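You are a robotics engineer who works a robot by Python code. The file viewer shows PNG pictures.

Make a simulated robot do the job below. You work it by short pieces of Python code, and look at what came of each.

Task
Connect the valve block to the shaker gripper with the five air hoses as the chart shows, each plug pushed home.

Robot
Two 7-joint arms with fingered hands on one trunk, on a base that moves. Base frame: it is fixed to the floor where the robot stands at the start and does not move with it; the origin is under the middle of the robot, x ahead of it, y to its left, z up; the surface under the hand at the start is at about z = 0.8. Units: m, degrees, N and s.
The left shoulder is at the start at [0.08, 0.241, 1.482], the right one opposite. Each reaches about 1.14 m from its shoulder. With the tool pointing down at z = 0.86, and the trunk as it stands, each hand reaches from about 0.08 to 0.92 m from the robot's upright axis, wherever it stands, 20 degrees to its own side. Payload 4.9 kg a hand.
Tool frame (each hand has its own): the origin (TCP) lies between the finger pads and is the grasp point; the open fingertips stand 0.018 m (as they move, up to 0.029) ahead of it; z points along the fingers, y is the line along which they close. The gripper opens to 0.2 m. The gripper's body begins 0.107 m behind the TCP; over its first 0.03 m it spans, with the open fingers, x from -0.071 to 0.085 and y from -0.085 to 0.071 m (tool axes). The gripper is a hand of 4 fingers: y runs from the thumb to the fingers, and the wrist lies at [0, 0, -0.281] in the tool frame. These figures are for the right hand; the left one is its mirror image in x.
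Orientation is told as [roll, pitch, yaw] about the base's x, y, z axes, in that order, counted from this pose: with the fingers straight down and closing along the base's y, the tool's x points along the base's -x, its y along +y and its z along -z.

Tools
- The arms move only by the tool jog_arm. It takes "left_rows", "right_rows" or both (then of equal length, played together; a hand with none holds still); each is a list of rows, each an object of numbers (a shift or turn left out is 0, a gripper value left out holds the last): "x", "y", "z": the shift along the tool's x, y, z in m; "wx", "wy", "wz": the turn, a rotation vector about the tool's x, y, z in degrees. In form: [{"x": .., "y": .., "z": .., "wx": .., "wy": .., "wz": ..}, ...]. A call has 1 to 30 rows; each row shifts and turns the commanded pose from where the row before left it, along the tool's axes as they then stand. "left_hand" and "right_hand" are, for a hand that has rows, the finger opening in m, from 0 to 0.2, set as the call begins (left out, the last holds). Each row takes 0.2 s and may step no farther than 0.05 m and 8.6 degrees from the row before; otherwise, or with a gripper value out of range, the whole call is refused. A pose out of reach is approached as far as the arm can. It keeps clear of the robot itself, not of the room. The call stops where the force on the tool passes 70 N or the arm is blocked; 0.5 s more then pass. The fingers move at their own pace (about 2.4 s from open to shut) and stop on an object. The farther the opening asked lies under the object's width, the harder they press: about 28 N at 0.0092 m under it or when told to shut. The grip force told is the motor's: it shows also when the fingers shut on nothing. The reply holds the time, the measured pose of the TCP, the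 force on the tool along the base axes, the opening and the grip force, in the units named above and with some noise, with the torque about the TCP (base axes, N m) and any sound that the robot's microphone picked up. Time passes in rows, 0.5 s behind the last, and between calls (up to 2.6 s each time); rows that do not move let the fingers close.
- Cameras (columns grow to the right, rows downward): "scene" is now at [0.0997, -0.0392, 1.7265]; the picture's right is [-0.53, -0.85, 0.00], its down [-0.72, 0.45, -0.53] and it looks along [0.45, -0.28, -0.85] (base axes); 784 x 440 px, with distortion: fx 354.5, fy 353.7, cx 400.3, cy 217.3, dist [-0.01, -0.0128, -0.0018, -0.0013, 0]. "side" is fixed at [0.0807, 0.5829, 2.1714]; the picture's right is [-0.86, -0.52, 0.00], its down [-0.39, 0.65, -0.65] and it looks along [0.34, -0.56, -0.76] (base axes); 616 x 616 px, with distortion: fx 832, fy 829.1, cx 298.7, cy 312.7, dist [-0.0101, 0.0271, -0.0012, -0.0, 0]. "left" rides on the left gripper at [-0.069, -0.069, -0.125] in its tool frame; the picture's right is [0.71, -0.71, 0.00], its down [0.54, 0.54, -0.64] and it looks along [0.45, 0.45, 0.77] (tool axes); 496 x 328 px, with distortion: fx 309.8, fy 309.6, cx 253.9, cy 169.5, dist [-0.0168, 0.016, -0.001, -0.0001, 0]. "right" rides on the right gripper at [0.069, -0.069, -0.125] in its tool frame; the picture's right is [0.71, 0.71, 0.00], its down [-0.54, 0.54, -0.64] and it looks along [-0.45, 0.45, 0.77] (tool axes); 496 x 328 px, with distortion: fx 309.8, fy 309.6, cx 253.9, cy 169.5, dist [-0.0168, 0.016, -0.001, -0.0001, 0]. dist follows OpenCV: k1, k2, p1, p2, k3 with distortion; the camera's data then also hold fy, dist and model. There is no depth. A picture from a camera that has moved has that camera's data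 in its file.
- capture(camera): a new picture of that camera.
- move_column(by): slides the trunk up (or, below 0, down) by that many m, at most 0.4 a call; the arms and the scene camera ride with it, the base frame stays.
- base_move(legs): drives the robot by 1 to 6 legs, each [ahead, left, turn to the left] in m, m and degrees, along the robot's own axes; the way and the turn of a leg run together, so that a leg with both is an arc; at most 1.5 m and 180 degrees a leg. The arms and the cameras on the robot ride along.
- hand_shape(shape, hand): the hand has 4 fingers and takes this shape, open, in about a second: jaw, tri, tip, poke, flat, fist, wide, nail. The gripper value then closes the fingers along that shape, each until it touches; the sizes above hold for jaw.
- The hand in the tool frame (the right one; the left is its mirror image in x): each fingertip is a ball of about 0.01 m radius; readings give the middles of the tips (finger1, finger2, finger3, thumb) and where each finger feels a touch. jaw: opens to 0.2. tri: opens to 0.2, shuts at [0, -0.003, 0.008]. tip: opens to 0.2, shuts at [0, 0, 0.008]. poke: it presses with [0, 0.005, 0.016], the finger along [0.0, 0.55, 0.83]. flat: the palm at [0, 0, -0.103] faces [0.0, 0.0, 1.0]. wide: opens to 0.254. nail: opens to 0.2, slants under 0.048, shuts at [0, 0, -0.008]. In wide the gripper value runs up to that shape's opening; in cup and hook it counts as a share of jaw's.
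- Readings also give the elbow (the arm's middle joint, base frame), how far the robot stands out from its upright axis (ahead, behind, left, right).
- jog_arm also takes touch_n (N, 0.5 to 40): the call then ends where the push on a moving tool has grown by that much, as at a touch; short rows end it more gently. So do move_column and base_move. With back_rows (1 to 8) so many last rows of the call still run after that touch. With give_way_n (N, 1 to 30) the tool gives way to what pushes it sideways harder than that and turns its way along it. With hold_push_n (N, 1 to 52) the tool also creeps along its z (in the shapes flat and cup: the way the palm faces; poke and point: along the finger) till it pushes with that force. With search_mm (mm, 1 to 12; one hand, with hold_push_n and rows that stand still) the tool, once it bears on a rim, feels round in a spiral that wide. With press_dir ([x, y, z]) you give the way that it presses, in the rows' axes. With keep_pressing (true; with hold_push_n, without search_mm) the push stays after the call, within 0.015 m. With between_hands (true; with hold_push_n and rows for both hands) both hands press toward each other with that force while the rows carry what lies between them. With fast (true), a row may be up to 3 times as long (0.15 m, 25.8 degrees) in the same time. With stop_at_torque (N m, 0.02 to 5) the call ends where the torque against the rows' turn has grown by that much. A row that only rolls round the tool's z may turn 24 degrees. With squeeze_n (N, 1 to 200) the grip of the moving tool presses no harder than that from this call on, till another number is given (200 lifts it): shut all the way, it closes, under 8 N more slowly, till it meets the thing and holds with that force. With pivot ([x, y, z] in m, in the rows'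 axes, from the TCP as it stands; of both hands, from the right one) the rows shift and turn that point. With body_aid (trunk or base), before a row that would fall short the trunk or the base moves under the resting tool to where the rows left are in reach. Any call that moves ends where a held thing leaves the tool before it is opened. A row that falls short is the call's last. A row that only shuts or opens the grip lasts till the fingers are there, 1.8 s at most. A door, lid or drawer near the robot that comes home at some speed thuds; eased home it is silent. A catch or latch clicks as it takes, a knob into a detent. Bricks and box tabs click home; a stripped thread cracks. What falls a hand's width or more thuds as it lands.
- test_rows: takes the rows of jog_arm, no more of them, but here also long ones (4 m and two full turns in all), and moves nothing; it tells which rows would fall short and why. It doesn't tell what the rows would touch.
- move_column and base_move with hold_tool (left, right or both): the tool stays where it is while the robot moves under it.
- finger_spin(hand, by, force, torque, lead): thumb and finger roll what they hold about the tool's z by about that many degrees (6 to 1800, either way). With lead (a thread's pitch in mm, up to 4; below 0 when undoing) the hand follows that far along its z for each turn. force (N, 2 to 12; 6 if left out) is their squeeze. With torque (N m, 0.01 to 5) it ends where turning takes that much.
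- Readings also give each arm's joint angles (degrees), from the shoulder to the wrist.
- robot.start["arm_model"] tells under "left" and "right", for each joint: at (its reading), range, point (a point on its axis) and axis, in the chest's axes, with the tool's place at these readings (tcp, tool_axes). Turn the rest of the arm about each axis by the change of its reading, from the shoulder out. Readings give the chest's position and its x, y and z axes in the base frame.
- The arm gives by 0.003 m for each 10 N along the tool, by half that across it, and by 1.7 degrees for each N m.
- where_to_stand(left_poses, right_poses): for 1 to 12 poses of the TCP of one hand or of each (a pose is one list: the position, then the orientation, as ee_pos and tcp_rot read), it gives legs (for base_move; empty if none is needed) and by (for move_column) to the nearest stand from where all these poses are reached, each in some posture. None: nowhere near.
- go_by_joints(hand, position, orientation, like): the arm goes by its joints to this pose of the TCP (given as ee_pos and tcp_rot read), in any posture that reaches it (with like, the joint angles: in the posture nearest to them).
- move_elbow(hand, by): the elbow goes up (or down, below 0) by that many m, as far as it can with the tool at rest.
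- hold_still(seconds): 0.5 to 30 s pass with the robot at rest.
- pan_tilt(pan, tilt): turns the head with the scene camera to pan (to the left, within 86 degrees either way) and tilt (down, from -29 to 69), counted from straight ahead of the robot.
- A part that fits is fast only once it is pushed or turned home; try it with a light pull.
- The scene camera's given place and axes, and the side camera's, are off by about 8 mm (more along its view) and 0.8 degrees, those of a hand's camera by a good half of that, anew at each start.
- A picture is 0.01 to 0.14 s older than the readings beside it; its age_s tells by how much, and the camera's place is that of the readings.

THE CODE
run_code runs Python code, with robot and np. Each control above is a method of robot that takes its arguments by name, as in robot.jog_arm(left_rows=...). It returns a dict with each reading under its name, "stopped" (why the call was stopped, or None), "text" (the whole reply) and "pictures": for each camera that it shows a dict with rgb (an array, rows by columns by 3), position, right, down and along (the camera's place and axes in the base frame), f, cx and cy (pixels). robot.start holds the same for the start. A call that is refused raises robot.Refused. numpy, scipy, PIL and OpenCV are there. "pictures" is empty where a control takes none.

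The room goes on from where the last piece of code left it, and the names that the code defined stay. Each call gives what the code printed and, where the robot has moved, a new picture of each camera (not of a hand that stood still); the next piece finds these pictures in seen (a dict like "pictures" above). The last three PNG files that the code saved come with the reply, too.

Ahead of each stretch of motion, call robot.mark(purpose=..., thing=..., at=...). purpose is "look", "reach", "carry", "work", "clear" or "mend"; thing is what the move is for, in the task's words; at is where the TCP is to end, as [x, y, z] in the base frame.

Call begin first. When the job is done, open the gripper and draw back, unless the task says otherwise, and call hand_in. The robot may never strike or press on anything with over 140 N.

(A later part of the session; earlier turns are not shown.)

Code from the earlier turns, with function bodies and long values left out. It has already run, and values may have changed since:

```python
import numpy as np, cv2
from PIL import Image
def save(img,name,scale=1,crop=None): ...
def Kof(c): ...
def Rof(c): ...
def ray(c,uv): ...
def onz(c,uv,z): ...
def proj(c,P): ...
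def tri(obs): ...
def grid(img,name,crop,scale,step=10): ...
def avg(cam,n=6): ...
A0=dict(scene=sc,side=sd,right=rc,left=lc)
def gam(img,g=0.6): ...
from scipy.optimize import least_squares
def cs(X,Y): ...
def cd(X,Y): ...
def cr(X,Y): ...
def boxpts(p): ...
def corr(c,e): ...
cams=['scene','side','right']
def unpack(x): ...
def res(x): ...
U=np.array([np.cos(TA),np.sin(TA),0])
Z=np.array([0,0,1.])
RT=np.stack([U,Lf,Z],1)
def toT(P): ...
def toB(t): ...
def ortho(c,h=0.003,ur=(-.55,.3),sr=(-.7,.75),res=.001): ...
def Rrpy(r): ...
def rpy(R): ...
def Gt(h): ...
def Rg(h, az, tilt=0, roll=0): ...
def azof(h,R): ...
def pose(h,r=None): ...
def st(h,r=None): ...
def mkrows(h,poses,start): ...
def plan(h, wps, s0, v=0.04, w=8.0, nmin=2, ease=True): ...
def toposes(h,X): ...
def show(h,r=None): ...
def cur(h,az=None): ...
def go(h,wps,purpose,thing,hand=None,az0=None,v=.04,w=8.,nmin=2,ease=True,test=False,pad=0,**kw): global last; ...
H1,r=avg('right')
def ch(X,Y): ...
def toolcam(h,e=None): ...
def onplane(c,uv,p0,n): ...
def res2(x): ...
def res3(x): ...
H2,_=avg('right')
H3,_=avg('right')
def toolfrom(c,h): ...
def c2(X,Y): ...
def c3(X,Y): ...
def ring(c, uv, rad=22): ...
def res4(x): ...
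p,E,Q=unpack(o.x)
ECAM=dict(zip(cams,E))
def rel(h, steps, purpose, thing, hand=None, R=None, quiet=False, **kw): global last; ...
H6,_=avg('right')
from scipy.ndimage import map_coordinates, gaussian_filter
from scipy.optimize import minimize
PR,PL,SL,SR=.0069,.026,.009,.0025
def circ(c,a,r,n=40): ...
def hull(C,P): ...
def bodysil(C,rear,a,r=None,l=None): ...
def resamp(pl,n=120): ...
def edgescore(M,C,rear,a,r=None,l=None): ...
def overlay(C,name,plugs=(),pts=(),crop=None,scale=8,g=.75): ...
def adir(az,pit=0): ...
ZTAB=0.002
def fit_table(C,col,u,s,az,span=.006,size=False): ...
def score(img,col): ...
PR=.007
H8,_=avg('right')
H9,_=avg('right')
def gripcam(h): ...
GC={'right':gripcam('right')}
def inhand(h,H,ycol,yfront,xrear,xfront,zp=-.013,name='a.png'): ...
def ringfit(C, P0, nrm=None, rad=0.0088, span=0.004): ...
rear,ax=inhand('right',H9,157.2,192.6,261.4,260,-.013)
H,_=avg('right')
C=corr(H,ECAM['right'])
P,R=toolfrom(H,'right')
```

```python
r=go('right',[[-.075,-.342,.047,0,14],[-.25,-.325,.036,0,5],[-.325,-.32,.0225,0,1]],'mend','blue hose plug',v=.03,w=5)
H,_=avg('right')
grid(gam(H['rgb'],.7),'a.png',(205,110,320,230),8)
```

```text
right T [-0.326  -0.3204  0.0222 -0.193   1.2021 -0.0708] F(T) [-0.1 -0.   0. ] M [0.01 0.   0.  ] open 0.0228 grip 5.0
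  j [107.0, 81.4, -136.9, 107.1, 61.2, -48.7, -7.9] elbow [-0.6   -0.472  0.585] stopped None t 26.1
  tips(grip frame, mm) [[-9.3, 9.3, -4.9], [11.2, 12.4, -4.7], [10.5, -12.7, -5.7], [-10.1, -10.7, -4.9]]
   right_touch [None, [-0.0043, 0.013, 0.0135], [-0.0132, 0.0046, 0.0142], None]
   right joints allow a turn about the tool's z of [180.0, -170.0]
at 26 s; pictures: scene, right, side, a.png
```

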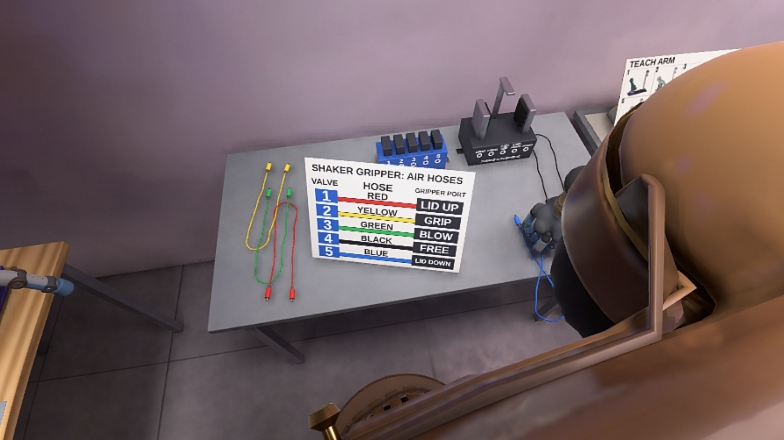

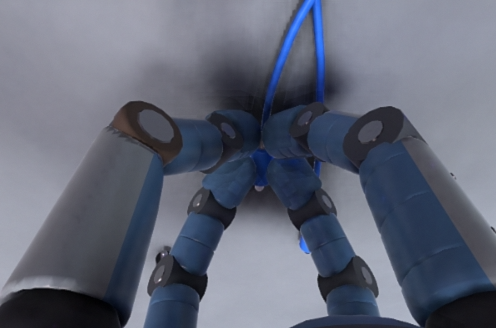

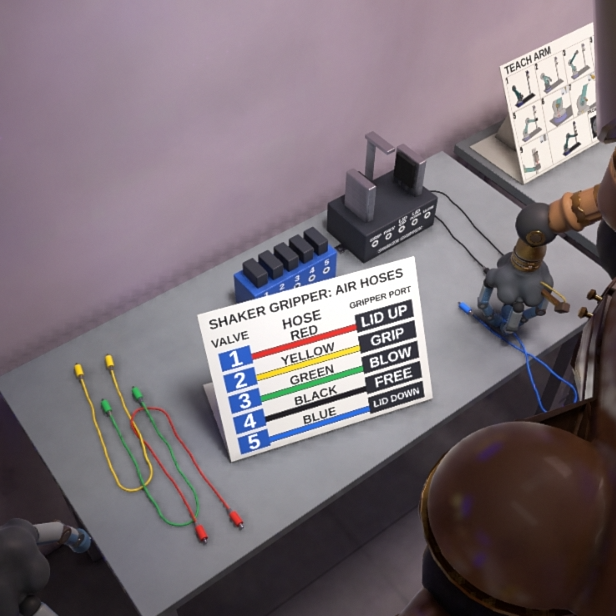

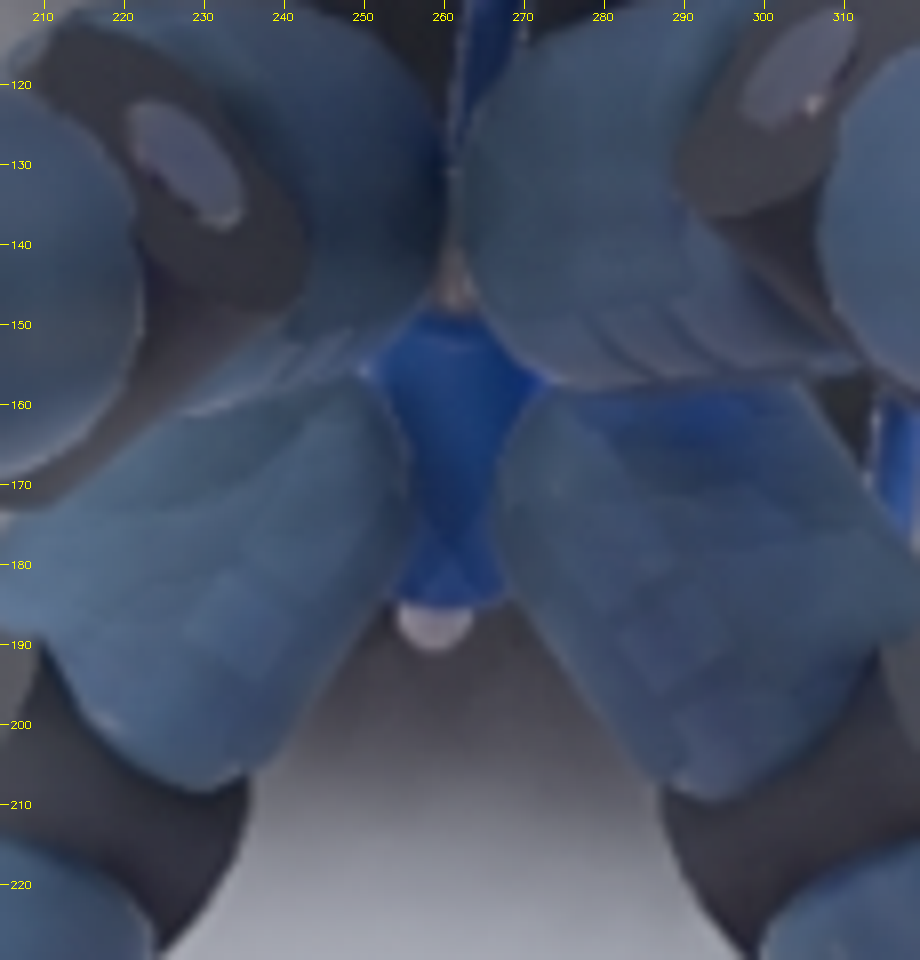

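```python
s3,_=avg('side',3);c3_,_=avg('scene',3)
grid(gam(s3['rgb']),'a.png',(430,220,616,440),5)
grid(gam(c3_['rgb']),'b.png',(490,170,600,340),6)
Cs=corr(s3,ECAM['side']);print(toT(onz(Cs,(465,307.5),.809)))
Image.fromarray(ortho(Cs,.004,(-.5,.1),(-.6,-.1),.0007)).save('c.png')
```

```text
[-0.2428 -0.2843  0.009 ]
at 26 s; pictures: a.png, b.png, c.png
```

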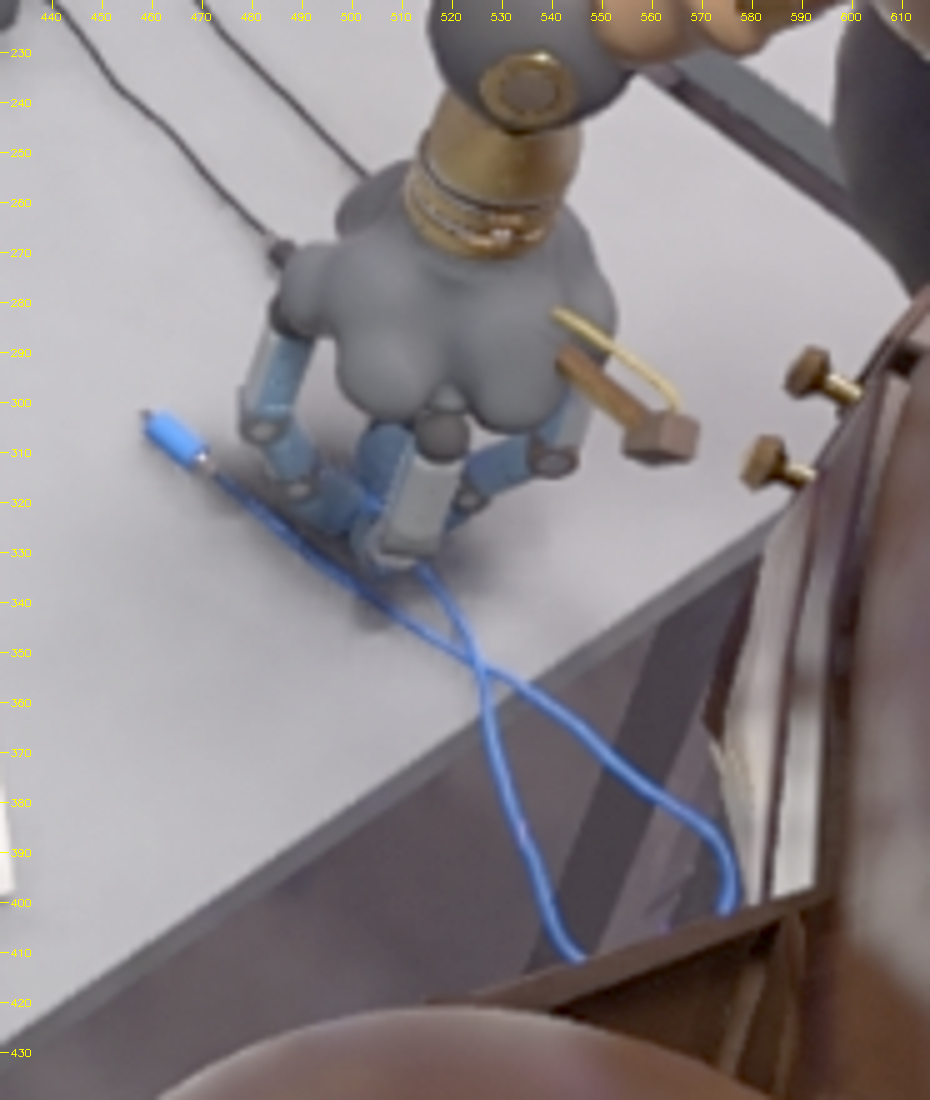

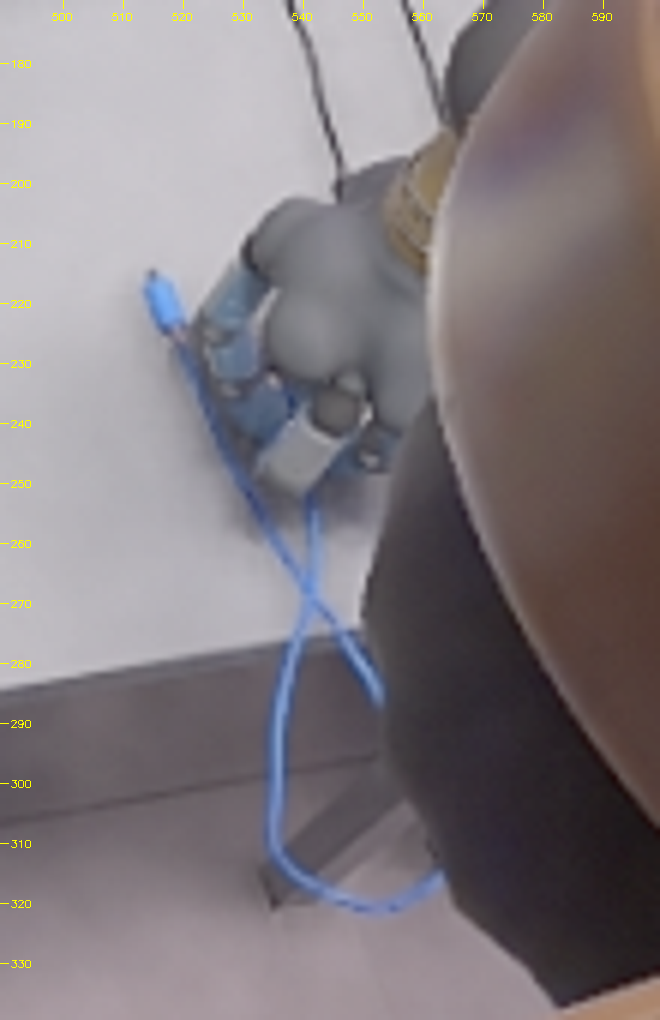

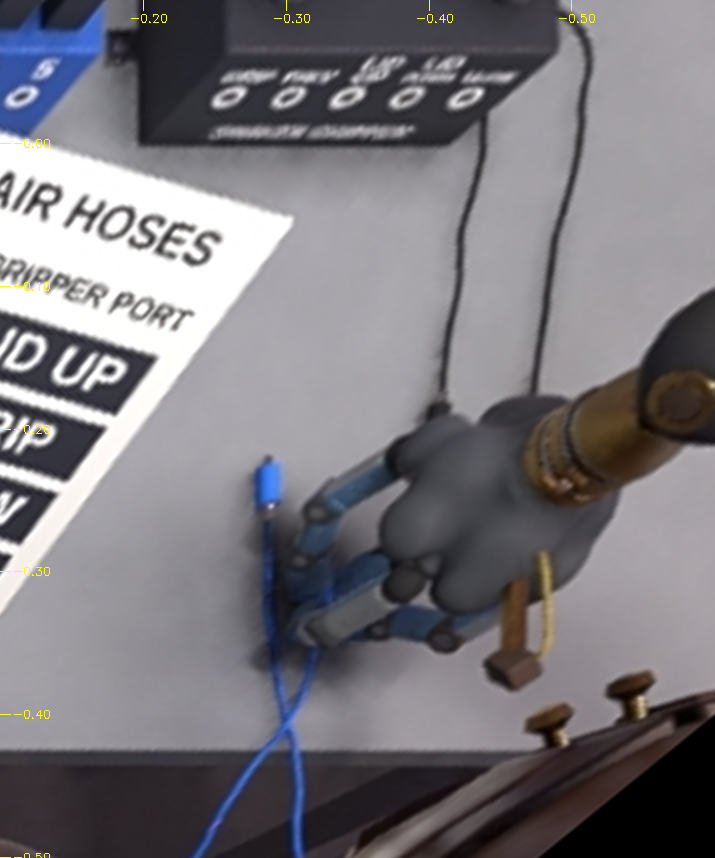

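```python
r=rel('right',[[0,0,0]]*3,'clear','blue hose plug',hand=0.042,quiet=True)
Ha,_=avg('right',2)
r=go('right',[[-.32,-.32,.05,8],[-.265,-.295,.11,45]],'reach','blue hose, second plug',v=.03,w=8)
H,_=avg('right')
grid(gam(Ha['rgb'],.7),'a.png',(205,110,320,230),6)
```

```text
right T [-0.2641 -0.296   0.1103 45.2    -0.0707 -0.0707] F(T) [-0.7 -0.1 -1.3] M [-0.01 -0.01  0.01] open 0.0416 grip 0.0
  j [96.0, 93.4, -135.4, 110.5, 74.4, -46.5, -48.8] elbow [-0.515 -0.459  0.684] stopped None t 29.5
  tips(grip frame, mm) [[-22.0, 22.0, -9.2], [21.4, 22.1, -8.7], [22.0, -21.6, -8.0], [-22.2, -21.4, -8.6]]
   right joints allow a turn about the tool's z of [220.0, -120.0]
at 29 s; pictures: scene, right, side, a.png
```

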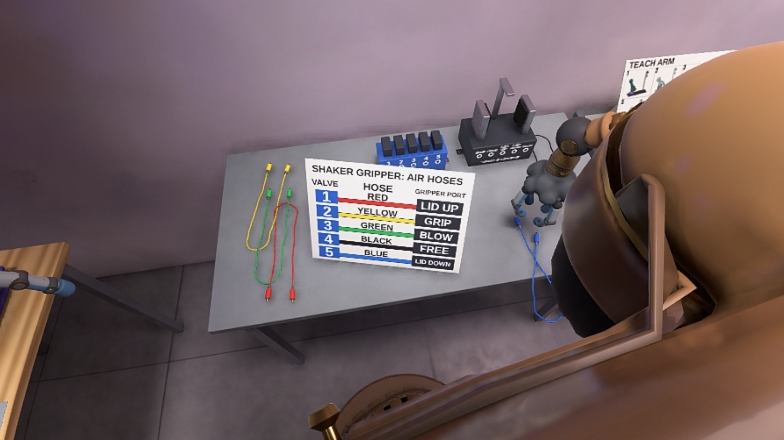

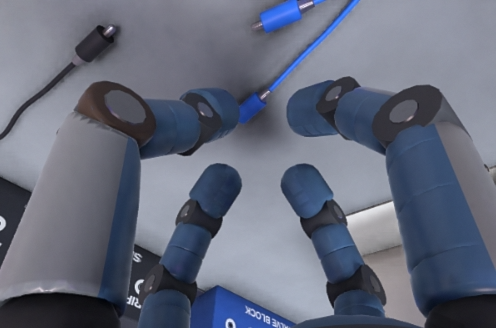

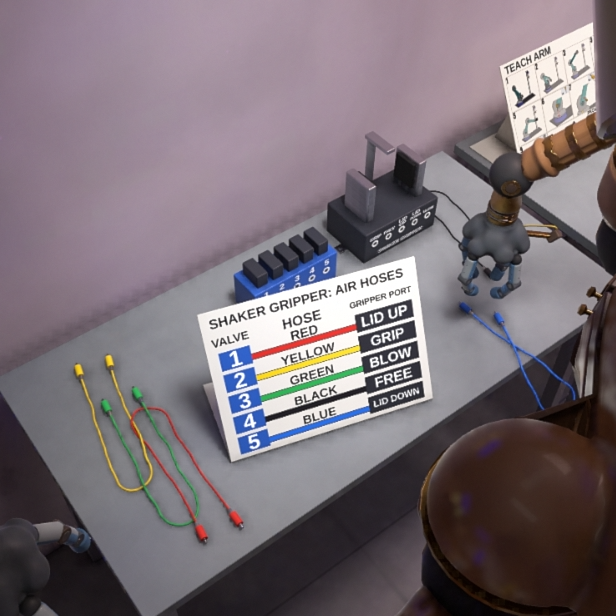

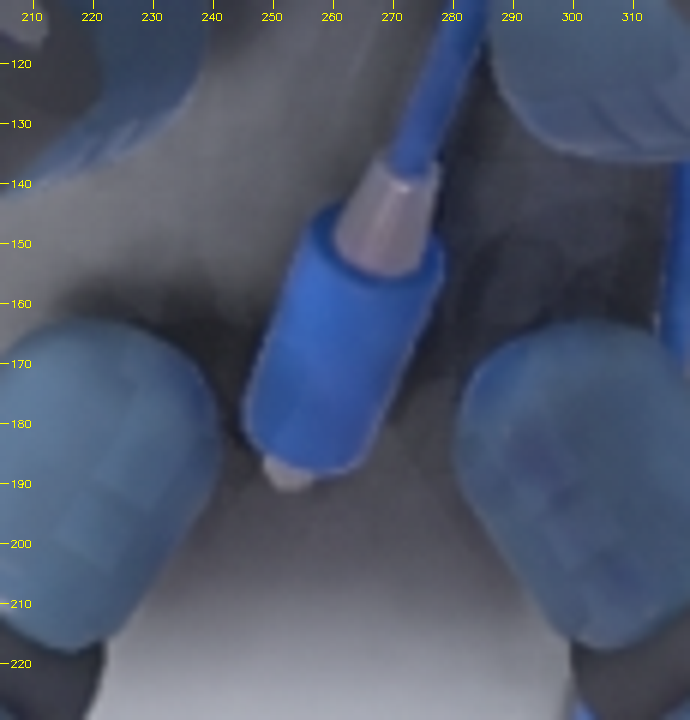

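```python
C=corr(H,ECAM['right']);Cs=corr(seen['side'],ECAM['side'])
q=toT(onz(C,(261,99),.809));print(q);b2=fit_table(C,'blue',q[0],q[1],0,span=.004)
q=toT(onz(C,(297,8),.809));print(q);b1=fit_table(C,'blue',q[0],q[1],-15,span=.004)
q=toT(onz(C,(82,56),.809));print(q);k1=fit_table(C,'black',q[0],q[1],180,span=.004)
overlay(C,'a.png',[(toB([b[0],b[1],ZTAB+PR]),RT@adir(b[2])) for b in (b1,b2,k1)],crop=(60,0,320,140),scale=5)
FW={'right':np.array([-1.,0,0]),'left':np.array([1.,0,0])}
GC={'right':gripcam('right')}
robot.mark(purpose='reach',thing='blue hose, second plug',at=[float(a) for a in toB([-.243,-.284,.02])])
last=robot.hand_shape(shape='tip',hand='right');show('right')
c=np.array([b2[0],b2[1],0])+adir(b2[2])*.012
r=go('right',[[c[0],c[1],.05,b2[2],8]],'reach','blue hose, second plug',hand=.04,v=.008,w=3)
H,_=avg('right');s4,_=avg('side');c4,_=avg('scene')
grid(gam(s4['rgb']),'b.png',(400,180,590,380),6)
```

```text
[-0.2542 -0.2847  0.009 ]
plug rear u,s,az [-254.65 -285.71   -0.21] score 0.094
[-0.3187 -0.3161  0.009 ]
plug rear u,s,az [-319.44 -315.66  -22.58] score 0.182
[-0.1837 -0.4048  0.009 ]
plug rear u,s,az [-185.7  -404.69  169.81] score 0.109
right T [-0.2644 -0.2958  0.1102  0.1    -0.      0.    ] F(T) [-0.4  0.1  0.2] M [-0.01 -0.   -0.03] open 0.1886 grip 0.0
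  j [96.0, 93.4, -135.4, 110.6, 74.3, -46.5, -48.7] elbow [-0.515 -0.459  0.684] stopped None t 30.4
  tips(grip frame, mm) [[-137.7, 0.0, 5.7], [-0.5, 108.8, -8.0], [136.7, -0.5, 6.0], [0.9, -108.3, -7.9]]
right T [-0.2431 -0.2844  0.0483 -0.      8.     -0.1   ] F(T) [1. 1. 0.] M [-0.   -0.02 -0.02] open 0.0465 grip 0.7
  j [97.0, 85.5, -137.2, 107.2, 58.3, -41.8, -40.7] elbow [-0.522 -0.456  0.616] stopped None t 33.3
  tips(grip frame, mm) [[-146.6, -0.1, 13.7], [-0.3, 29.9, -8.1], [145.4, 0.4, 13.7], [0.2, -36.2, -7.5]]
   right joints allow a turn about the tool's z of [220.0, -140.0]
at 33 s; pictures: scene, right, side, a.png, b.png
```

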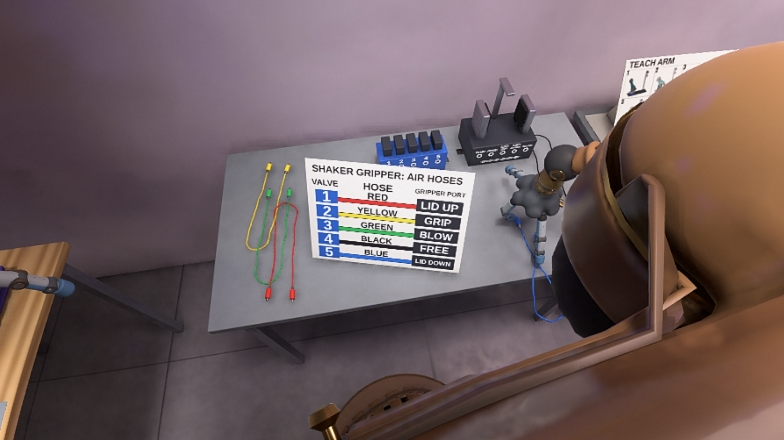

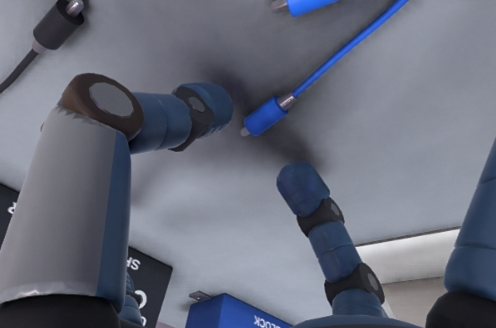

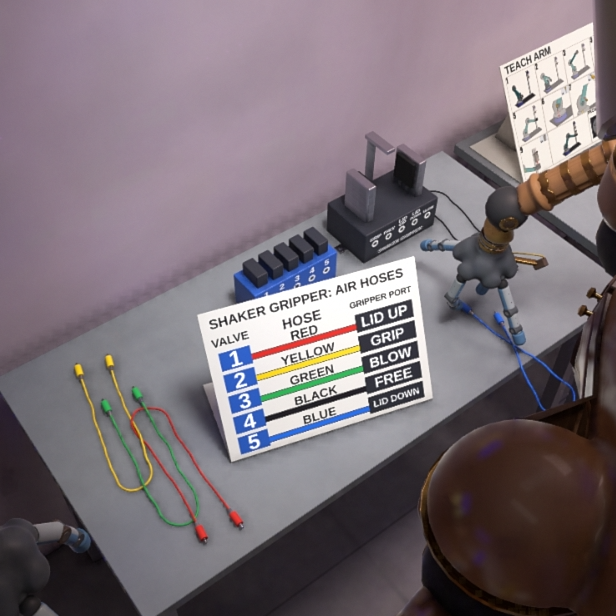

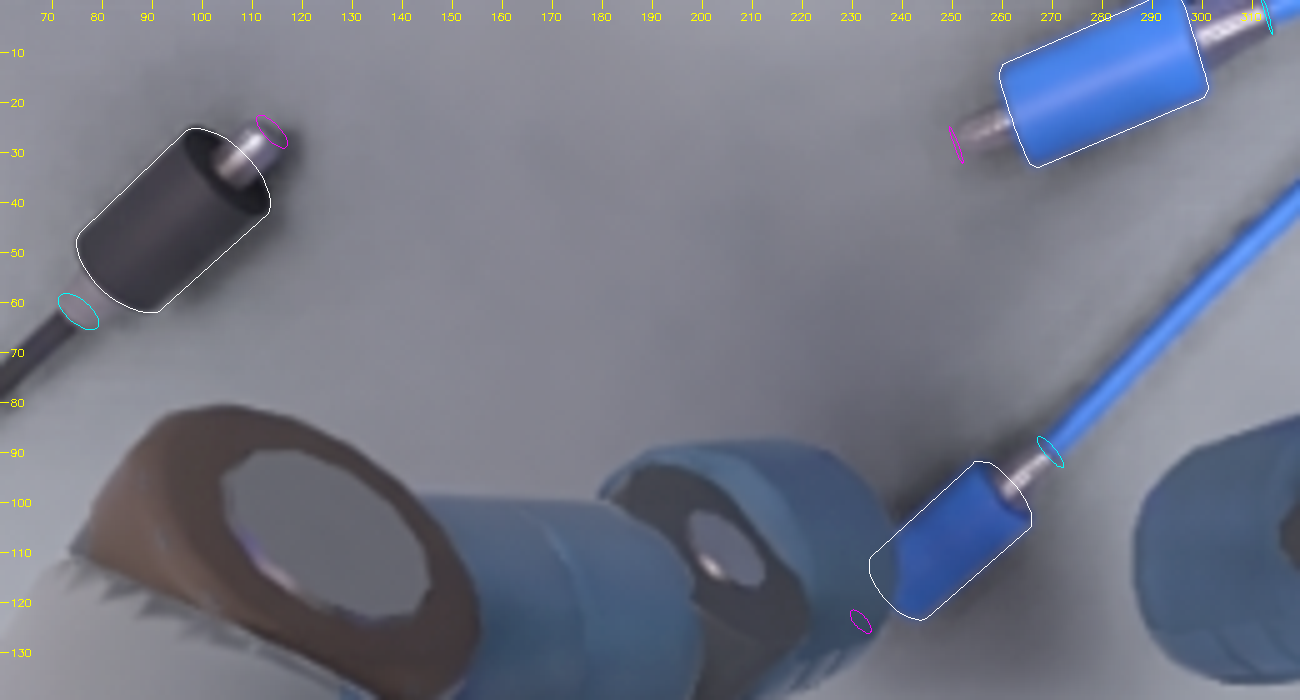

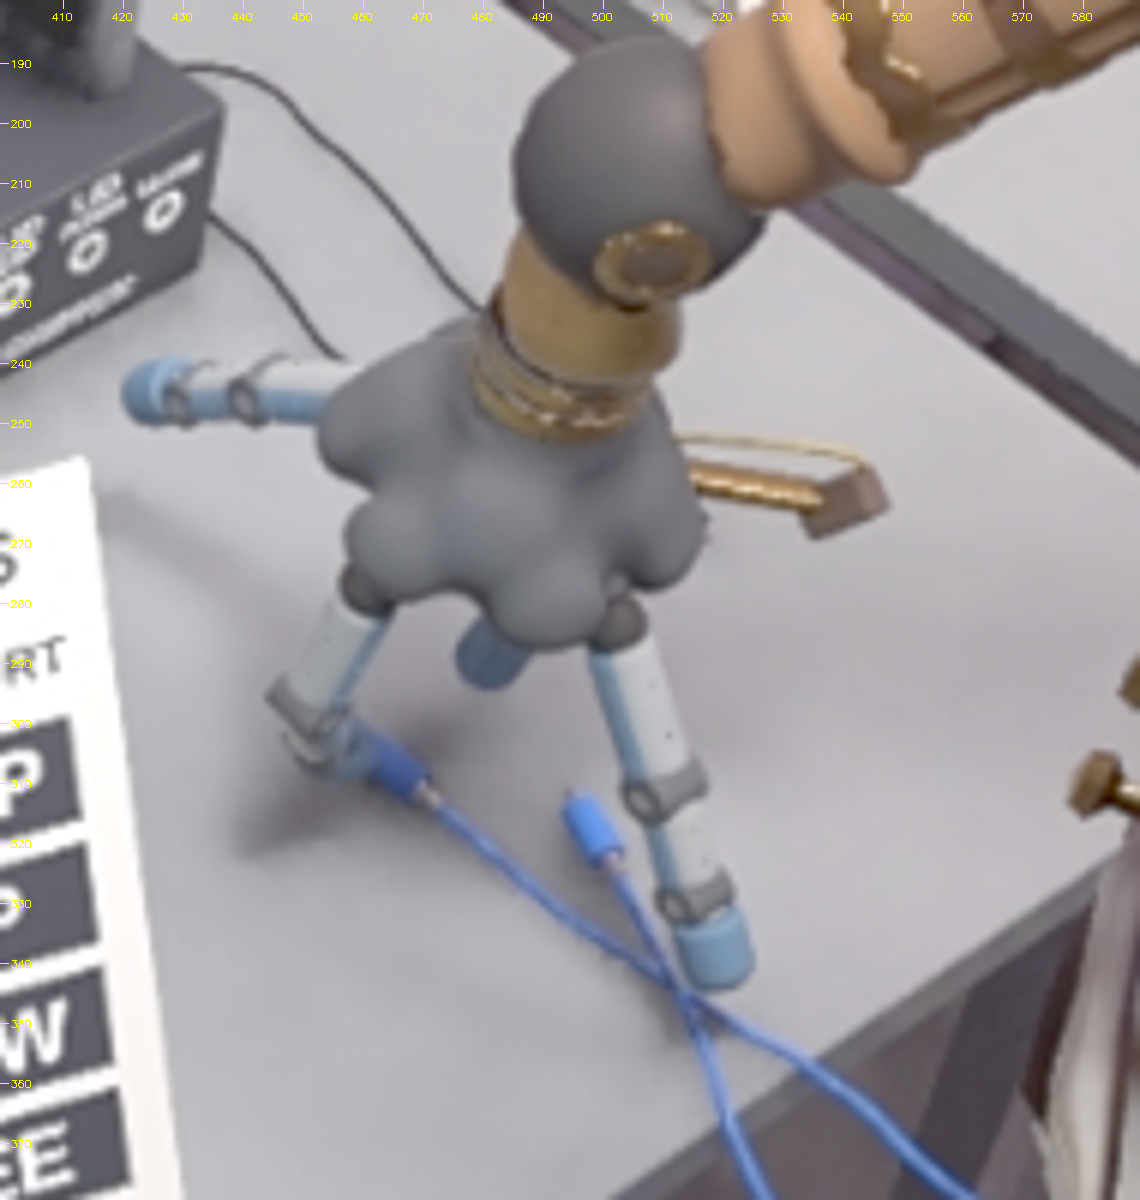

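```python
Cs=corr(s4,ECAM['side']);P,R=toolfrom(H,'right');RG=R@Gt('right')
def c4f(X,Y): return (X/6+400-.5,Y/6+180-.5)
for n,uv,off in (('base',(622,622),0),('pip',(642,802),.013),('dip',(675,905),.012),('tip',(715,955),0),('fpip',(245,400),.013),('fdip',(178,403),.012),('ftip',(152,392),0)):
    print(n,((onplane(Cs,c4f(*uv),P+RG[:,1]*off,RG[:,1])-P)@RG*1e3).round(1))
print('tips px',((proj(Cs,P+np.array(last['right_fingertips'])@R.T)+.5-[400,180])*6).round())
C=corr(H,ECAM['right']);b2=fit_table(C,'blue',*b2,span=.003);print(toT(P),azof('right',R))
grid(gam(A0['scene']['rgb'],.5),'a.png',(40,130,260,300),5,20)
C0={c:corr(A0[c],ECAM[c]) for c in cams}
grid(gam(A0['right']['rgb'],.7),'b.png',(300,0,496,290),4,20)
grid(gam(H['rgb'],.7),'c.png',(200,70,340,210),7)
```

```text
base [-58.6   0.  110.2]
pip [-100.6   13.    64.7]
dip [-128.2   12.    35.3]
tip [-144.7   -0.    14.7]
fpip [102.8  13.   67.8]
fdip [129.8  12.   37. ]
ftip [150.1   0.   13.9]
tips px [[718. 960.]
 [353. 743.]
 [160. 401.]
 [485. 660.]]
plug rear u,s,az [-255.8  -286.76   -0.39] score 0.12
[-0.2446 -0.2865  0.0503] [-0.0737  8.1066 -0.0397]
at 33 s; pictures: a.png, b.png, c.png
```

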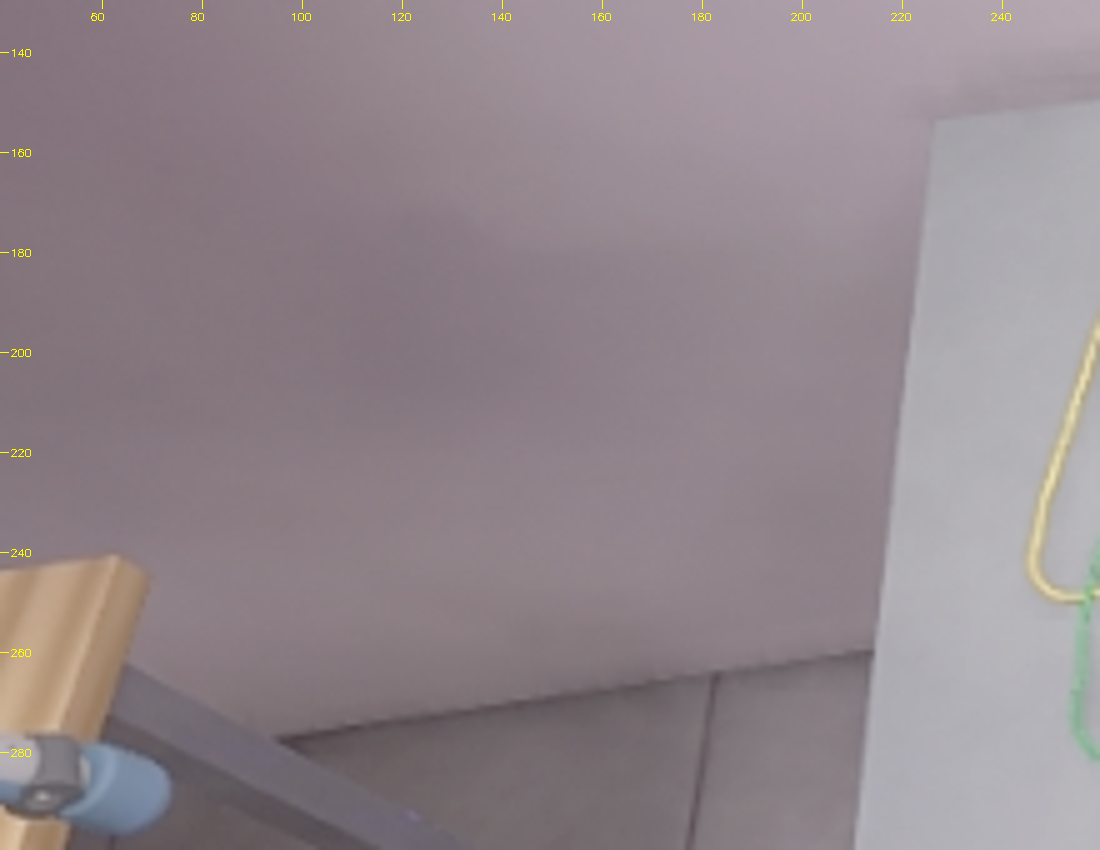

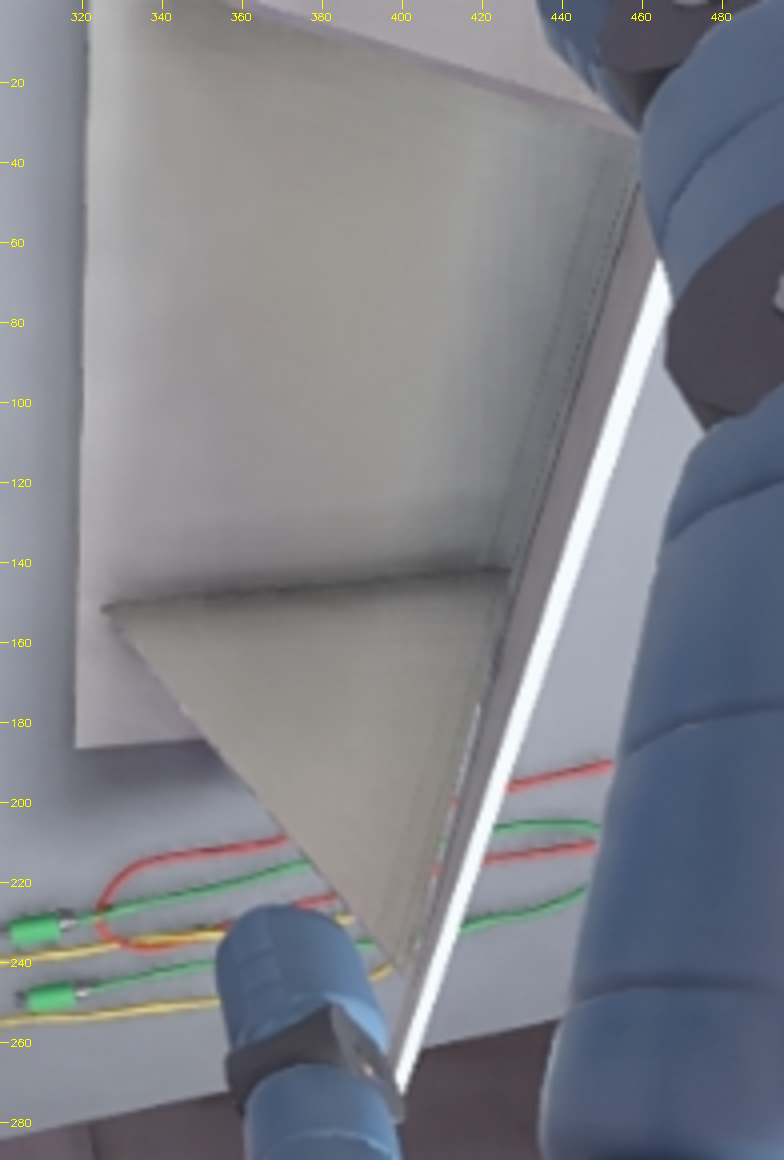

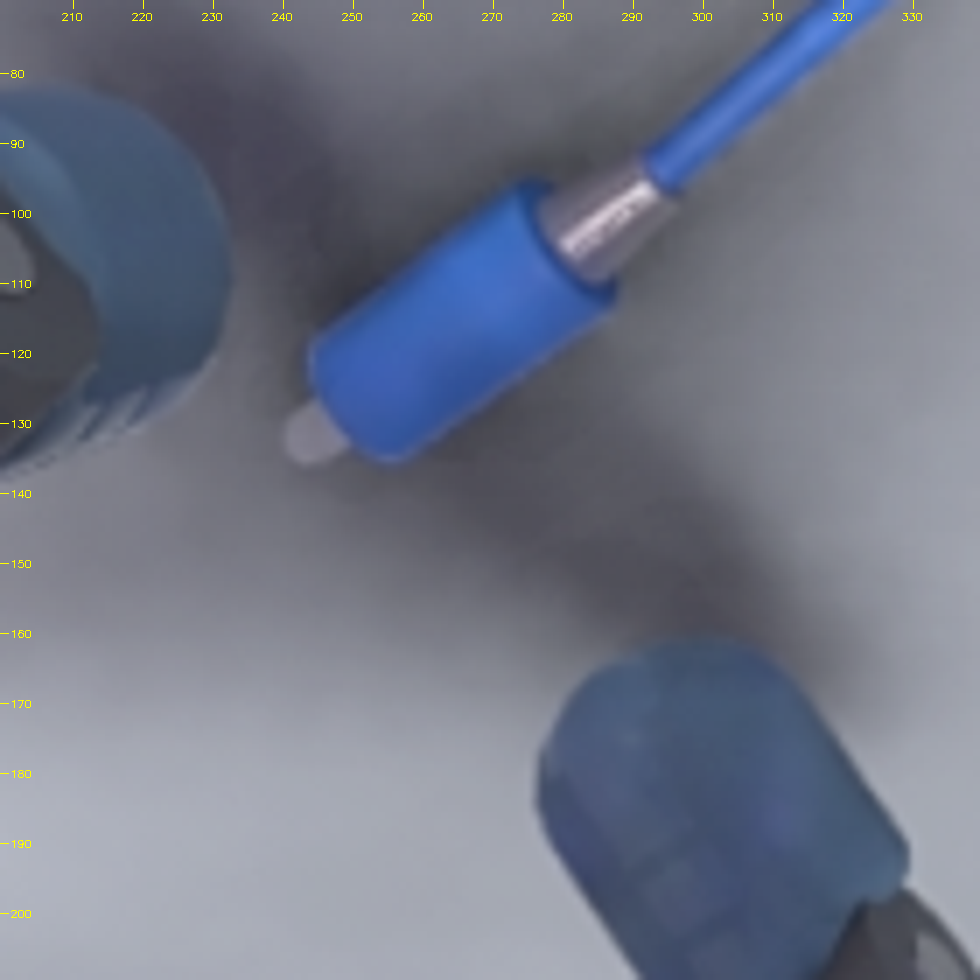

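```python
r=rel('right',[[0,-.0003,-.006,0,1.5],[0,0,-.007,0,1.5],[0,0,-.005,0,1]]+[[0,0,-.002]]*6,'reach','blue hose, second plug',hand=.03,touch_n=8,squeeze_n=20)
H,_=avg('right')
grid(gam(H['rgb'],.7),'c.png',(200,70,340,210),7)
```

```text
right T [-0.244  -0.2855  0.0247 -0.1    10.6    -0.2   ] F(T) [ 1.1 -0.9  6. ] M [-0.01  0.7   0.08] open 0.0299 grip 0.0
  j [98.5, 82.2, -138.0, 105.7, 52.1, -40.6, -38.6] elbow [-0.538 -0.458  0.594] stopped stopped in row 9 (right hand): the force on the tool changed by as much as was asked; the commanded pose now lies on the row's line, as far along as the tool got t 35.9
  tips(grip frame, mm) [[-144.7, 0.3, 14.8], [-0.2, 22.8, -6.9], [145.4, 0.4, 13.7], [-0.4, -25.0, -7.6]]
   right joints allow a turn about the tool's z of [220.0, -150.0]
   stopped in row 9 (right hand) the force on the tool changed by as much as was asked; the commanded pose now lies on the row's line, as far along as the tool got
at 36 s; pictures: scene, right, side, c.png
```

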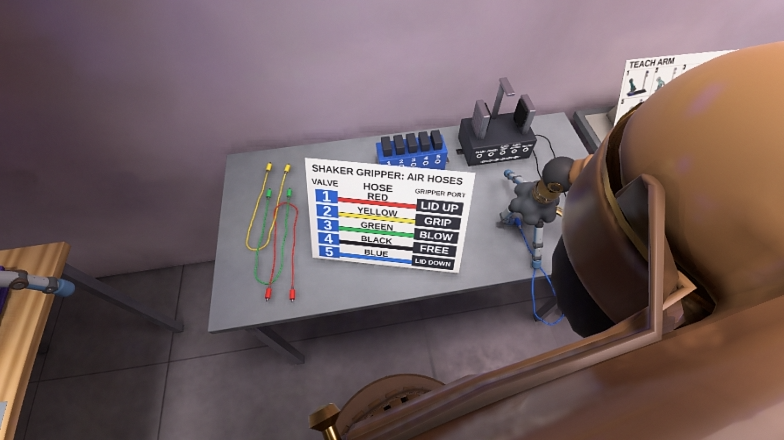

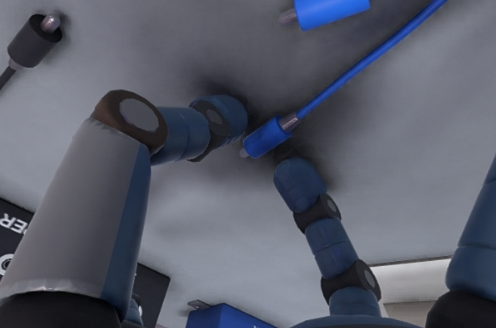

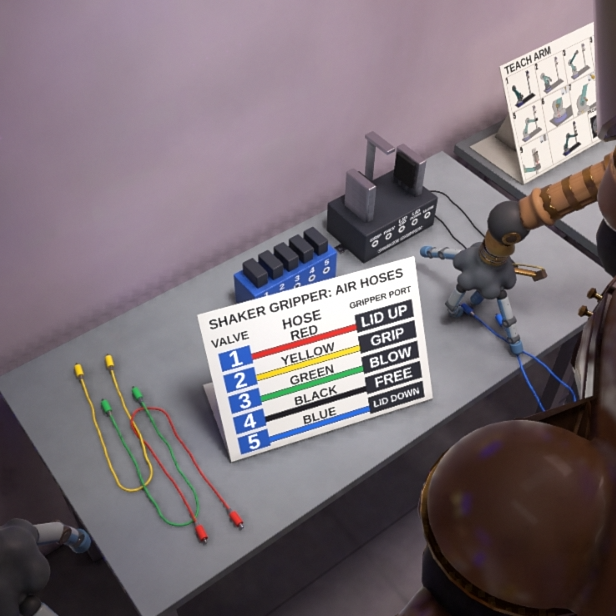

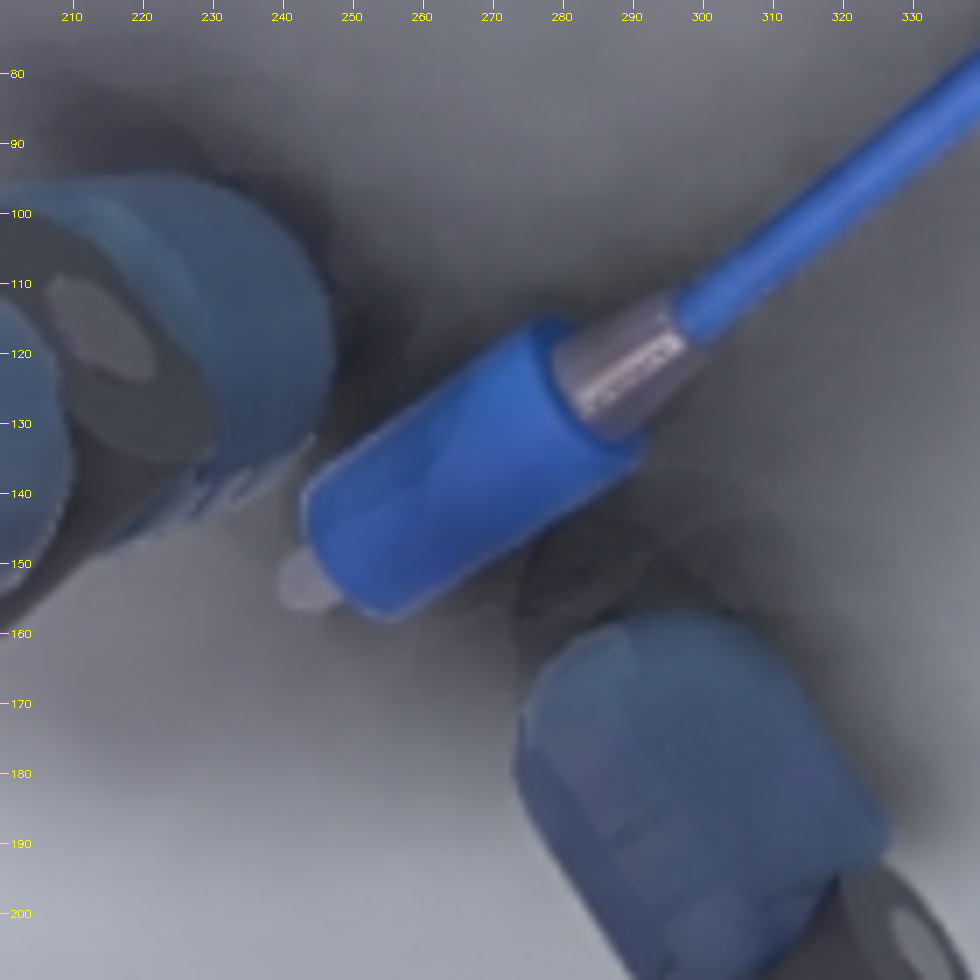

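```python
r=rel('right',[[0,0,-.001,0,-1.6],[0,0,-.002,0,-1.5],[0,0,0],[0,0,0]],'reach','blue hose, second plug')
C=corr(avg('right',2)[0],ECAM['right']);b=fit_table(C,'blue',*b2,span=.002);P,R=toolfrom(avg('right',1)[0],'right')
print('centre in grip frame',((toB(np.array([b[0],b[1],ZTAB+PR])+adir(b[2])*.013)-P)@R@Gt('right')*1e3).round(1))
```

```text
right T [-0.2428 -0.2843  0.0214 -0.1     8.8    -0.1   ] F(T) [ 0.7 -0.5  1.3] M [-0.02  0.32 -0.02] open 0.0299 grip 0.0
  j [97.0, 82.6, -138.3, 104.4, 55.4, -40.7, -40.2] elbow [-0.528 -0.454  0.595] stopped None t 37.1
  tips(grip frame, mm) [[-144.2, 0.1, 12.5], [-0.2, 22.8, -6.9], [145.4, 0.4, 13.7], [-0.4, -25.0, -7.6]]
   right_mean force [0.29, -0.14, 2.02]
   right joints allow a turn about the tool's z of [220.0, -140.0]
plug rear u,s,az [-258.09 -286.19   -0.01] score 0.113
centre in grip frame [ -4.1  -0.7 -12.8]
at 37 s; pictures: scene, right, side
```

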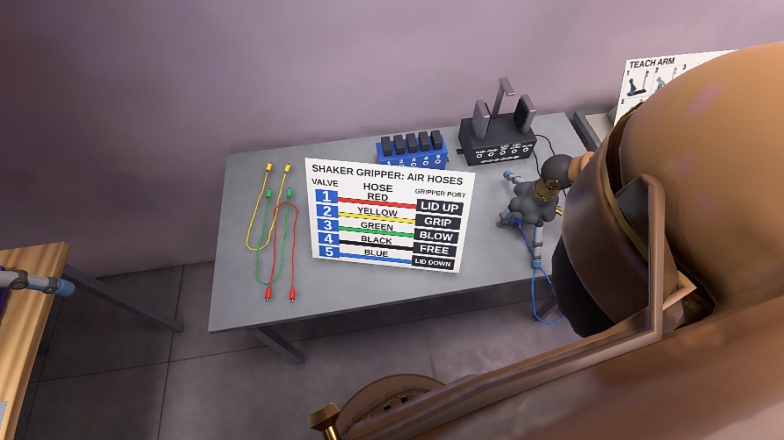

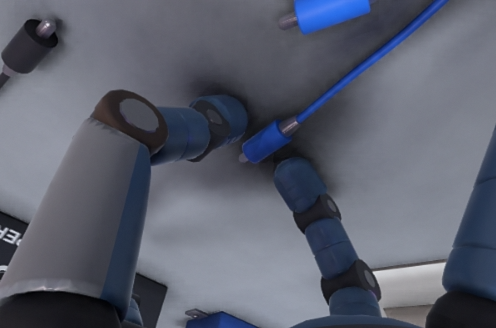

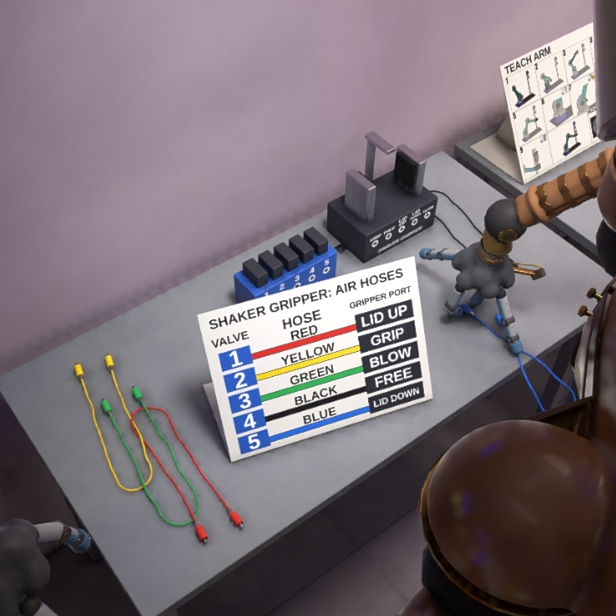

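```python
r=rel('right',[[0,0,0,0,-1.5],[-.0048,0,0],[0,0,-.0018,0,.5]],'reach','blue hose, second plug',quiet=True)
r=rel('right',[[0,0,0]]*5,'reach','blue hose, second plug',hand=0.0,squeeze_n=20)
H,_=avg('right')
grid(gam(H['rgb'],.7),'c.png',(200,70,340,210),7)
```

```text
right T [-0.2488 -0.2843  0.0199 -0.      7.4     0.1   ] F(T) [-1.4 -0.5  3.8] M [-0.04  0.46 -0.02] open 0.0071 grip 17.3
  j [96.4, 82.9, -138.7, 104.2, 57.3, -40.9, -41.1] elbow [-0.524 -0.45   0.599] stopped None t 40.1
  tips(grip frame, mm) [[-142.2, -0.4, 10.4], [1.2, 12.3, -8.1], [136.9, 0.2, 5.7], [-0.2, -12.1, -7.4]]
   right_mean force [-0.43, 0.07, 2.92]
   right_touch [None, [0.0003, 0.0059, 0.0097], None, [0.0005, -0.0063, 0.0096]]
   right joints allow a turn about the tool's z of [220.0, -140.0]
at 41 s; pictures: scene, right, side, c.png
```

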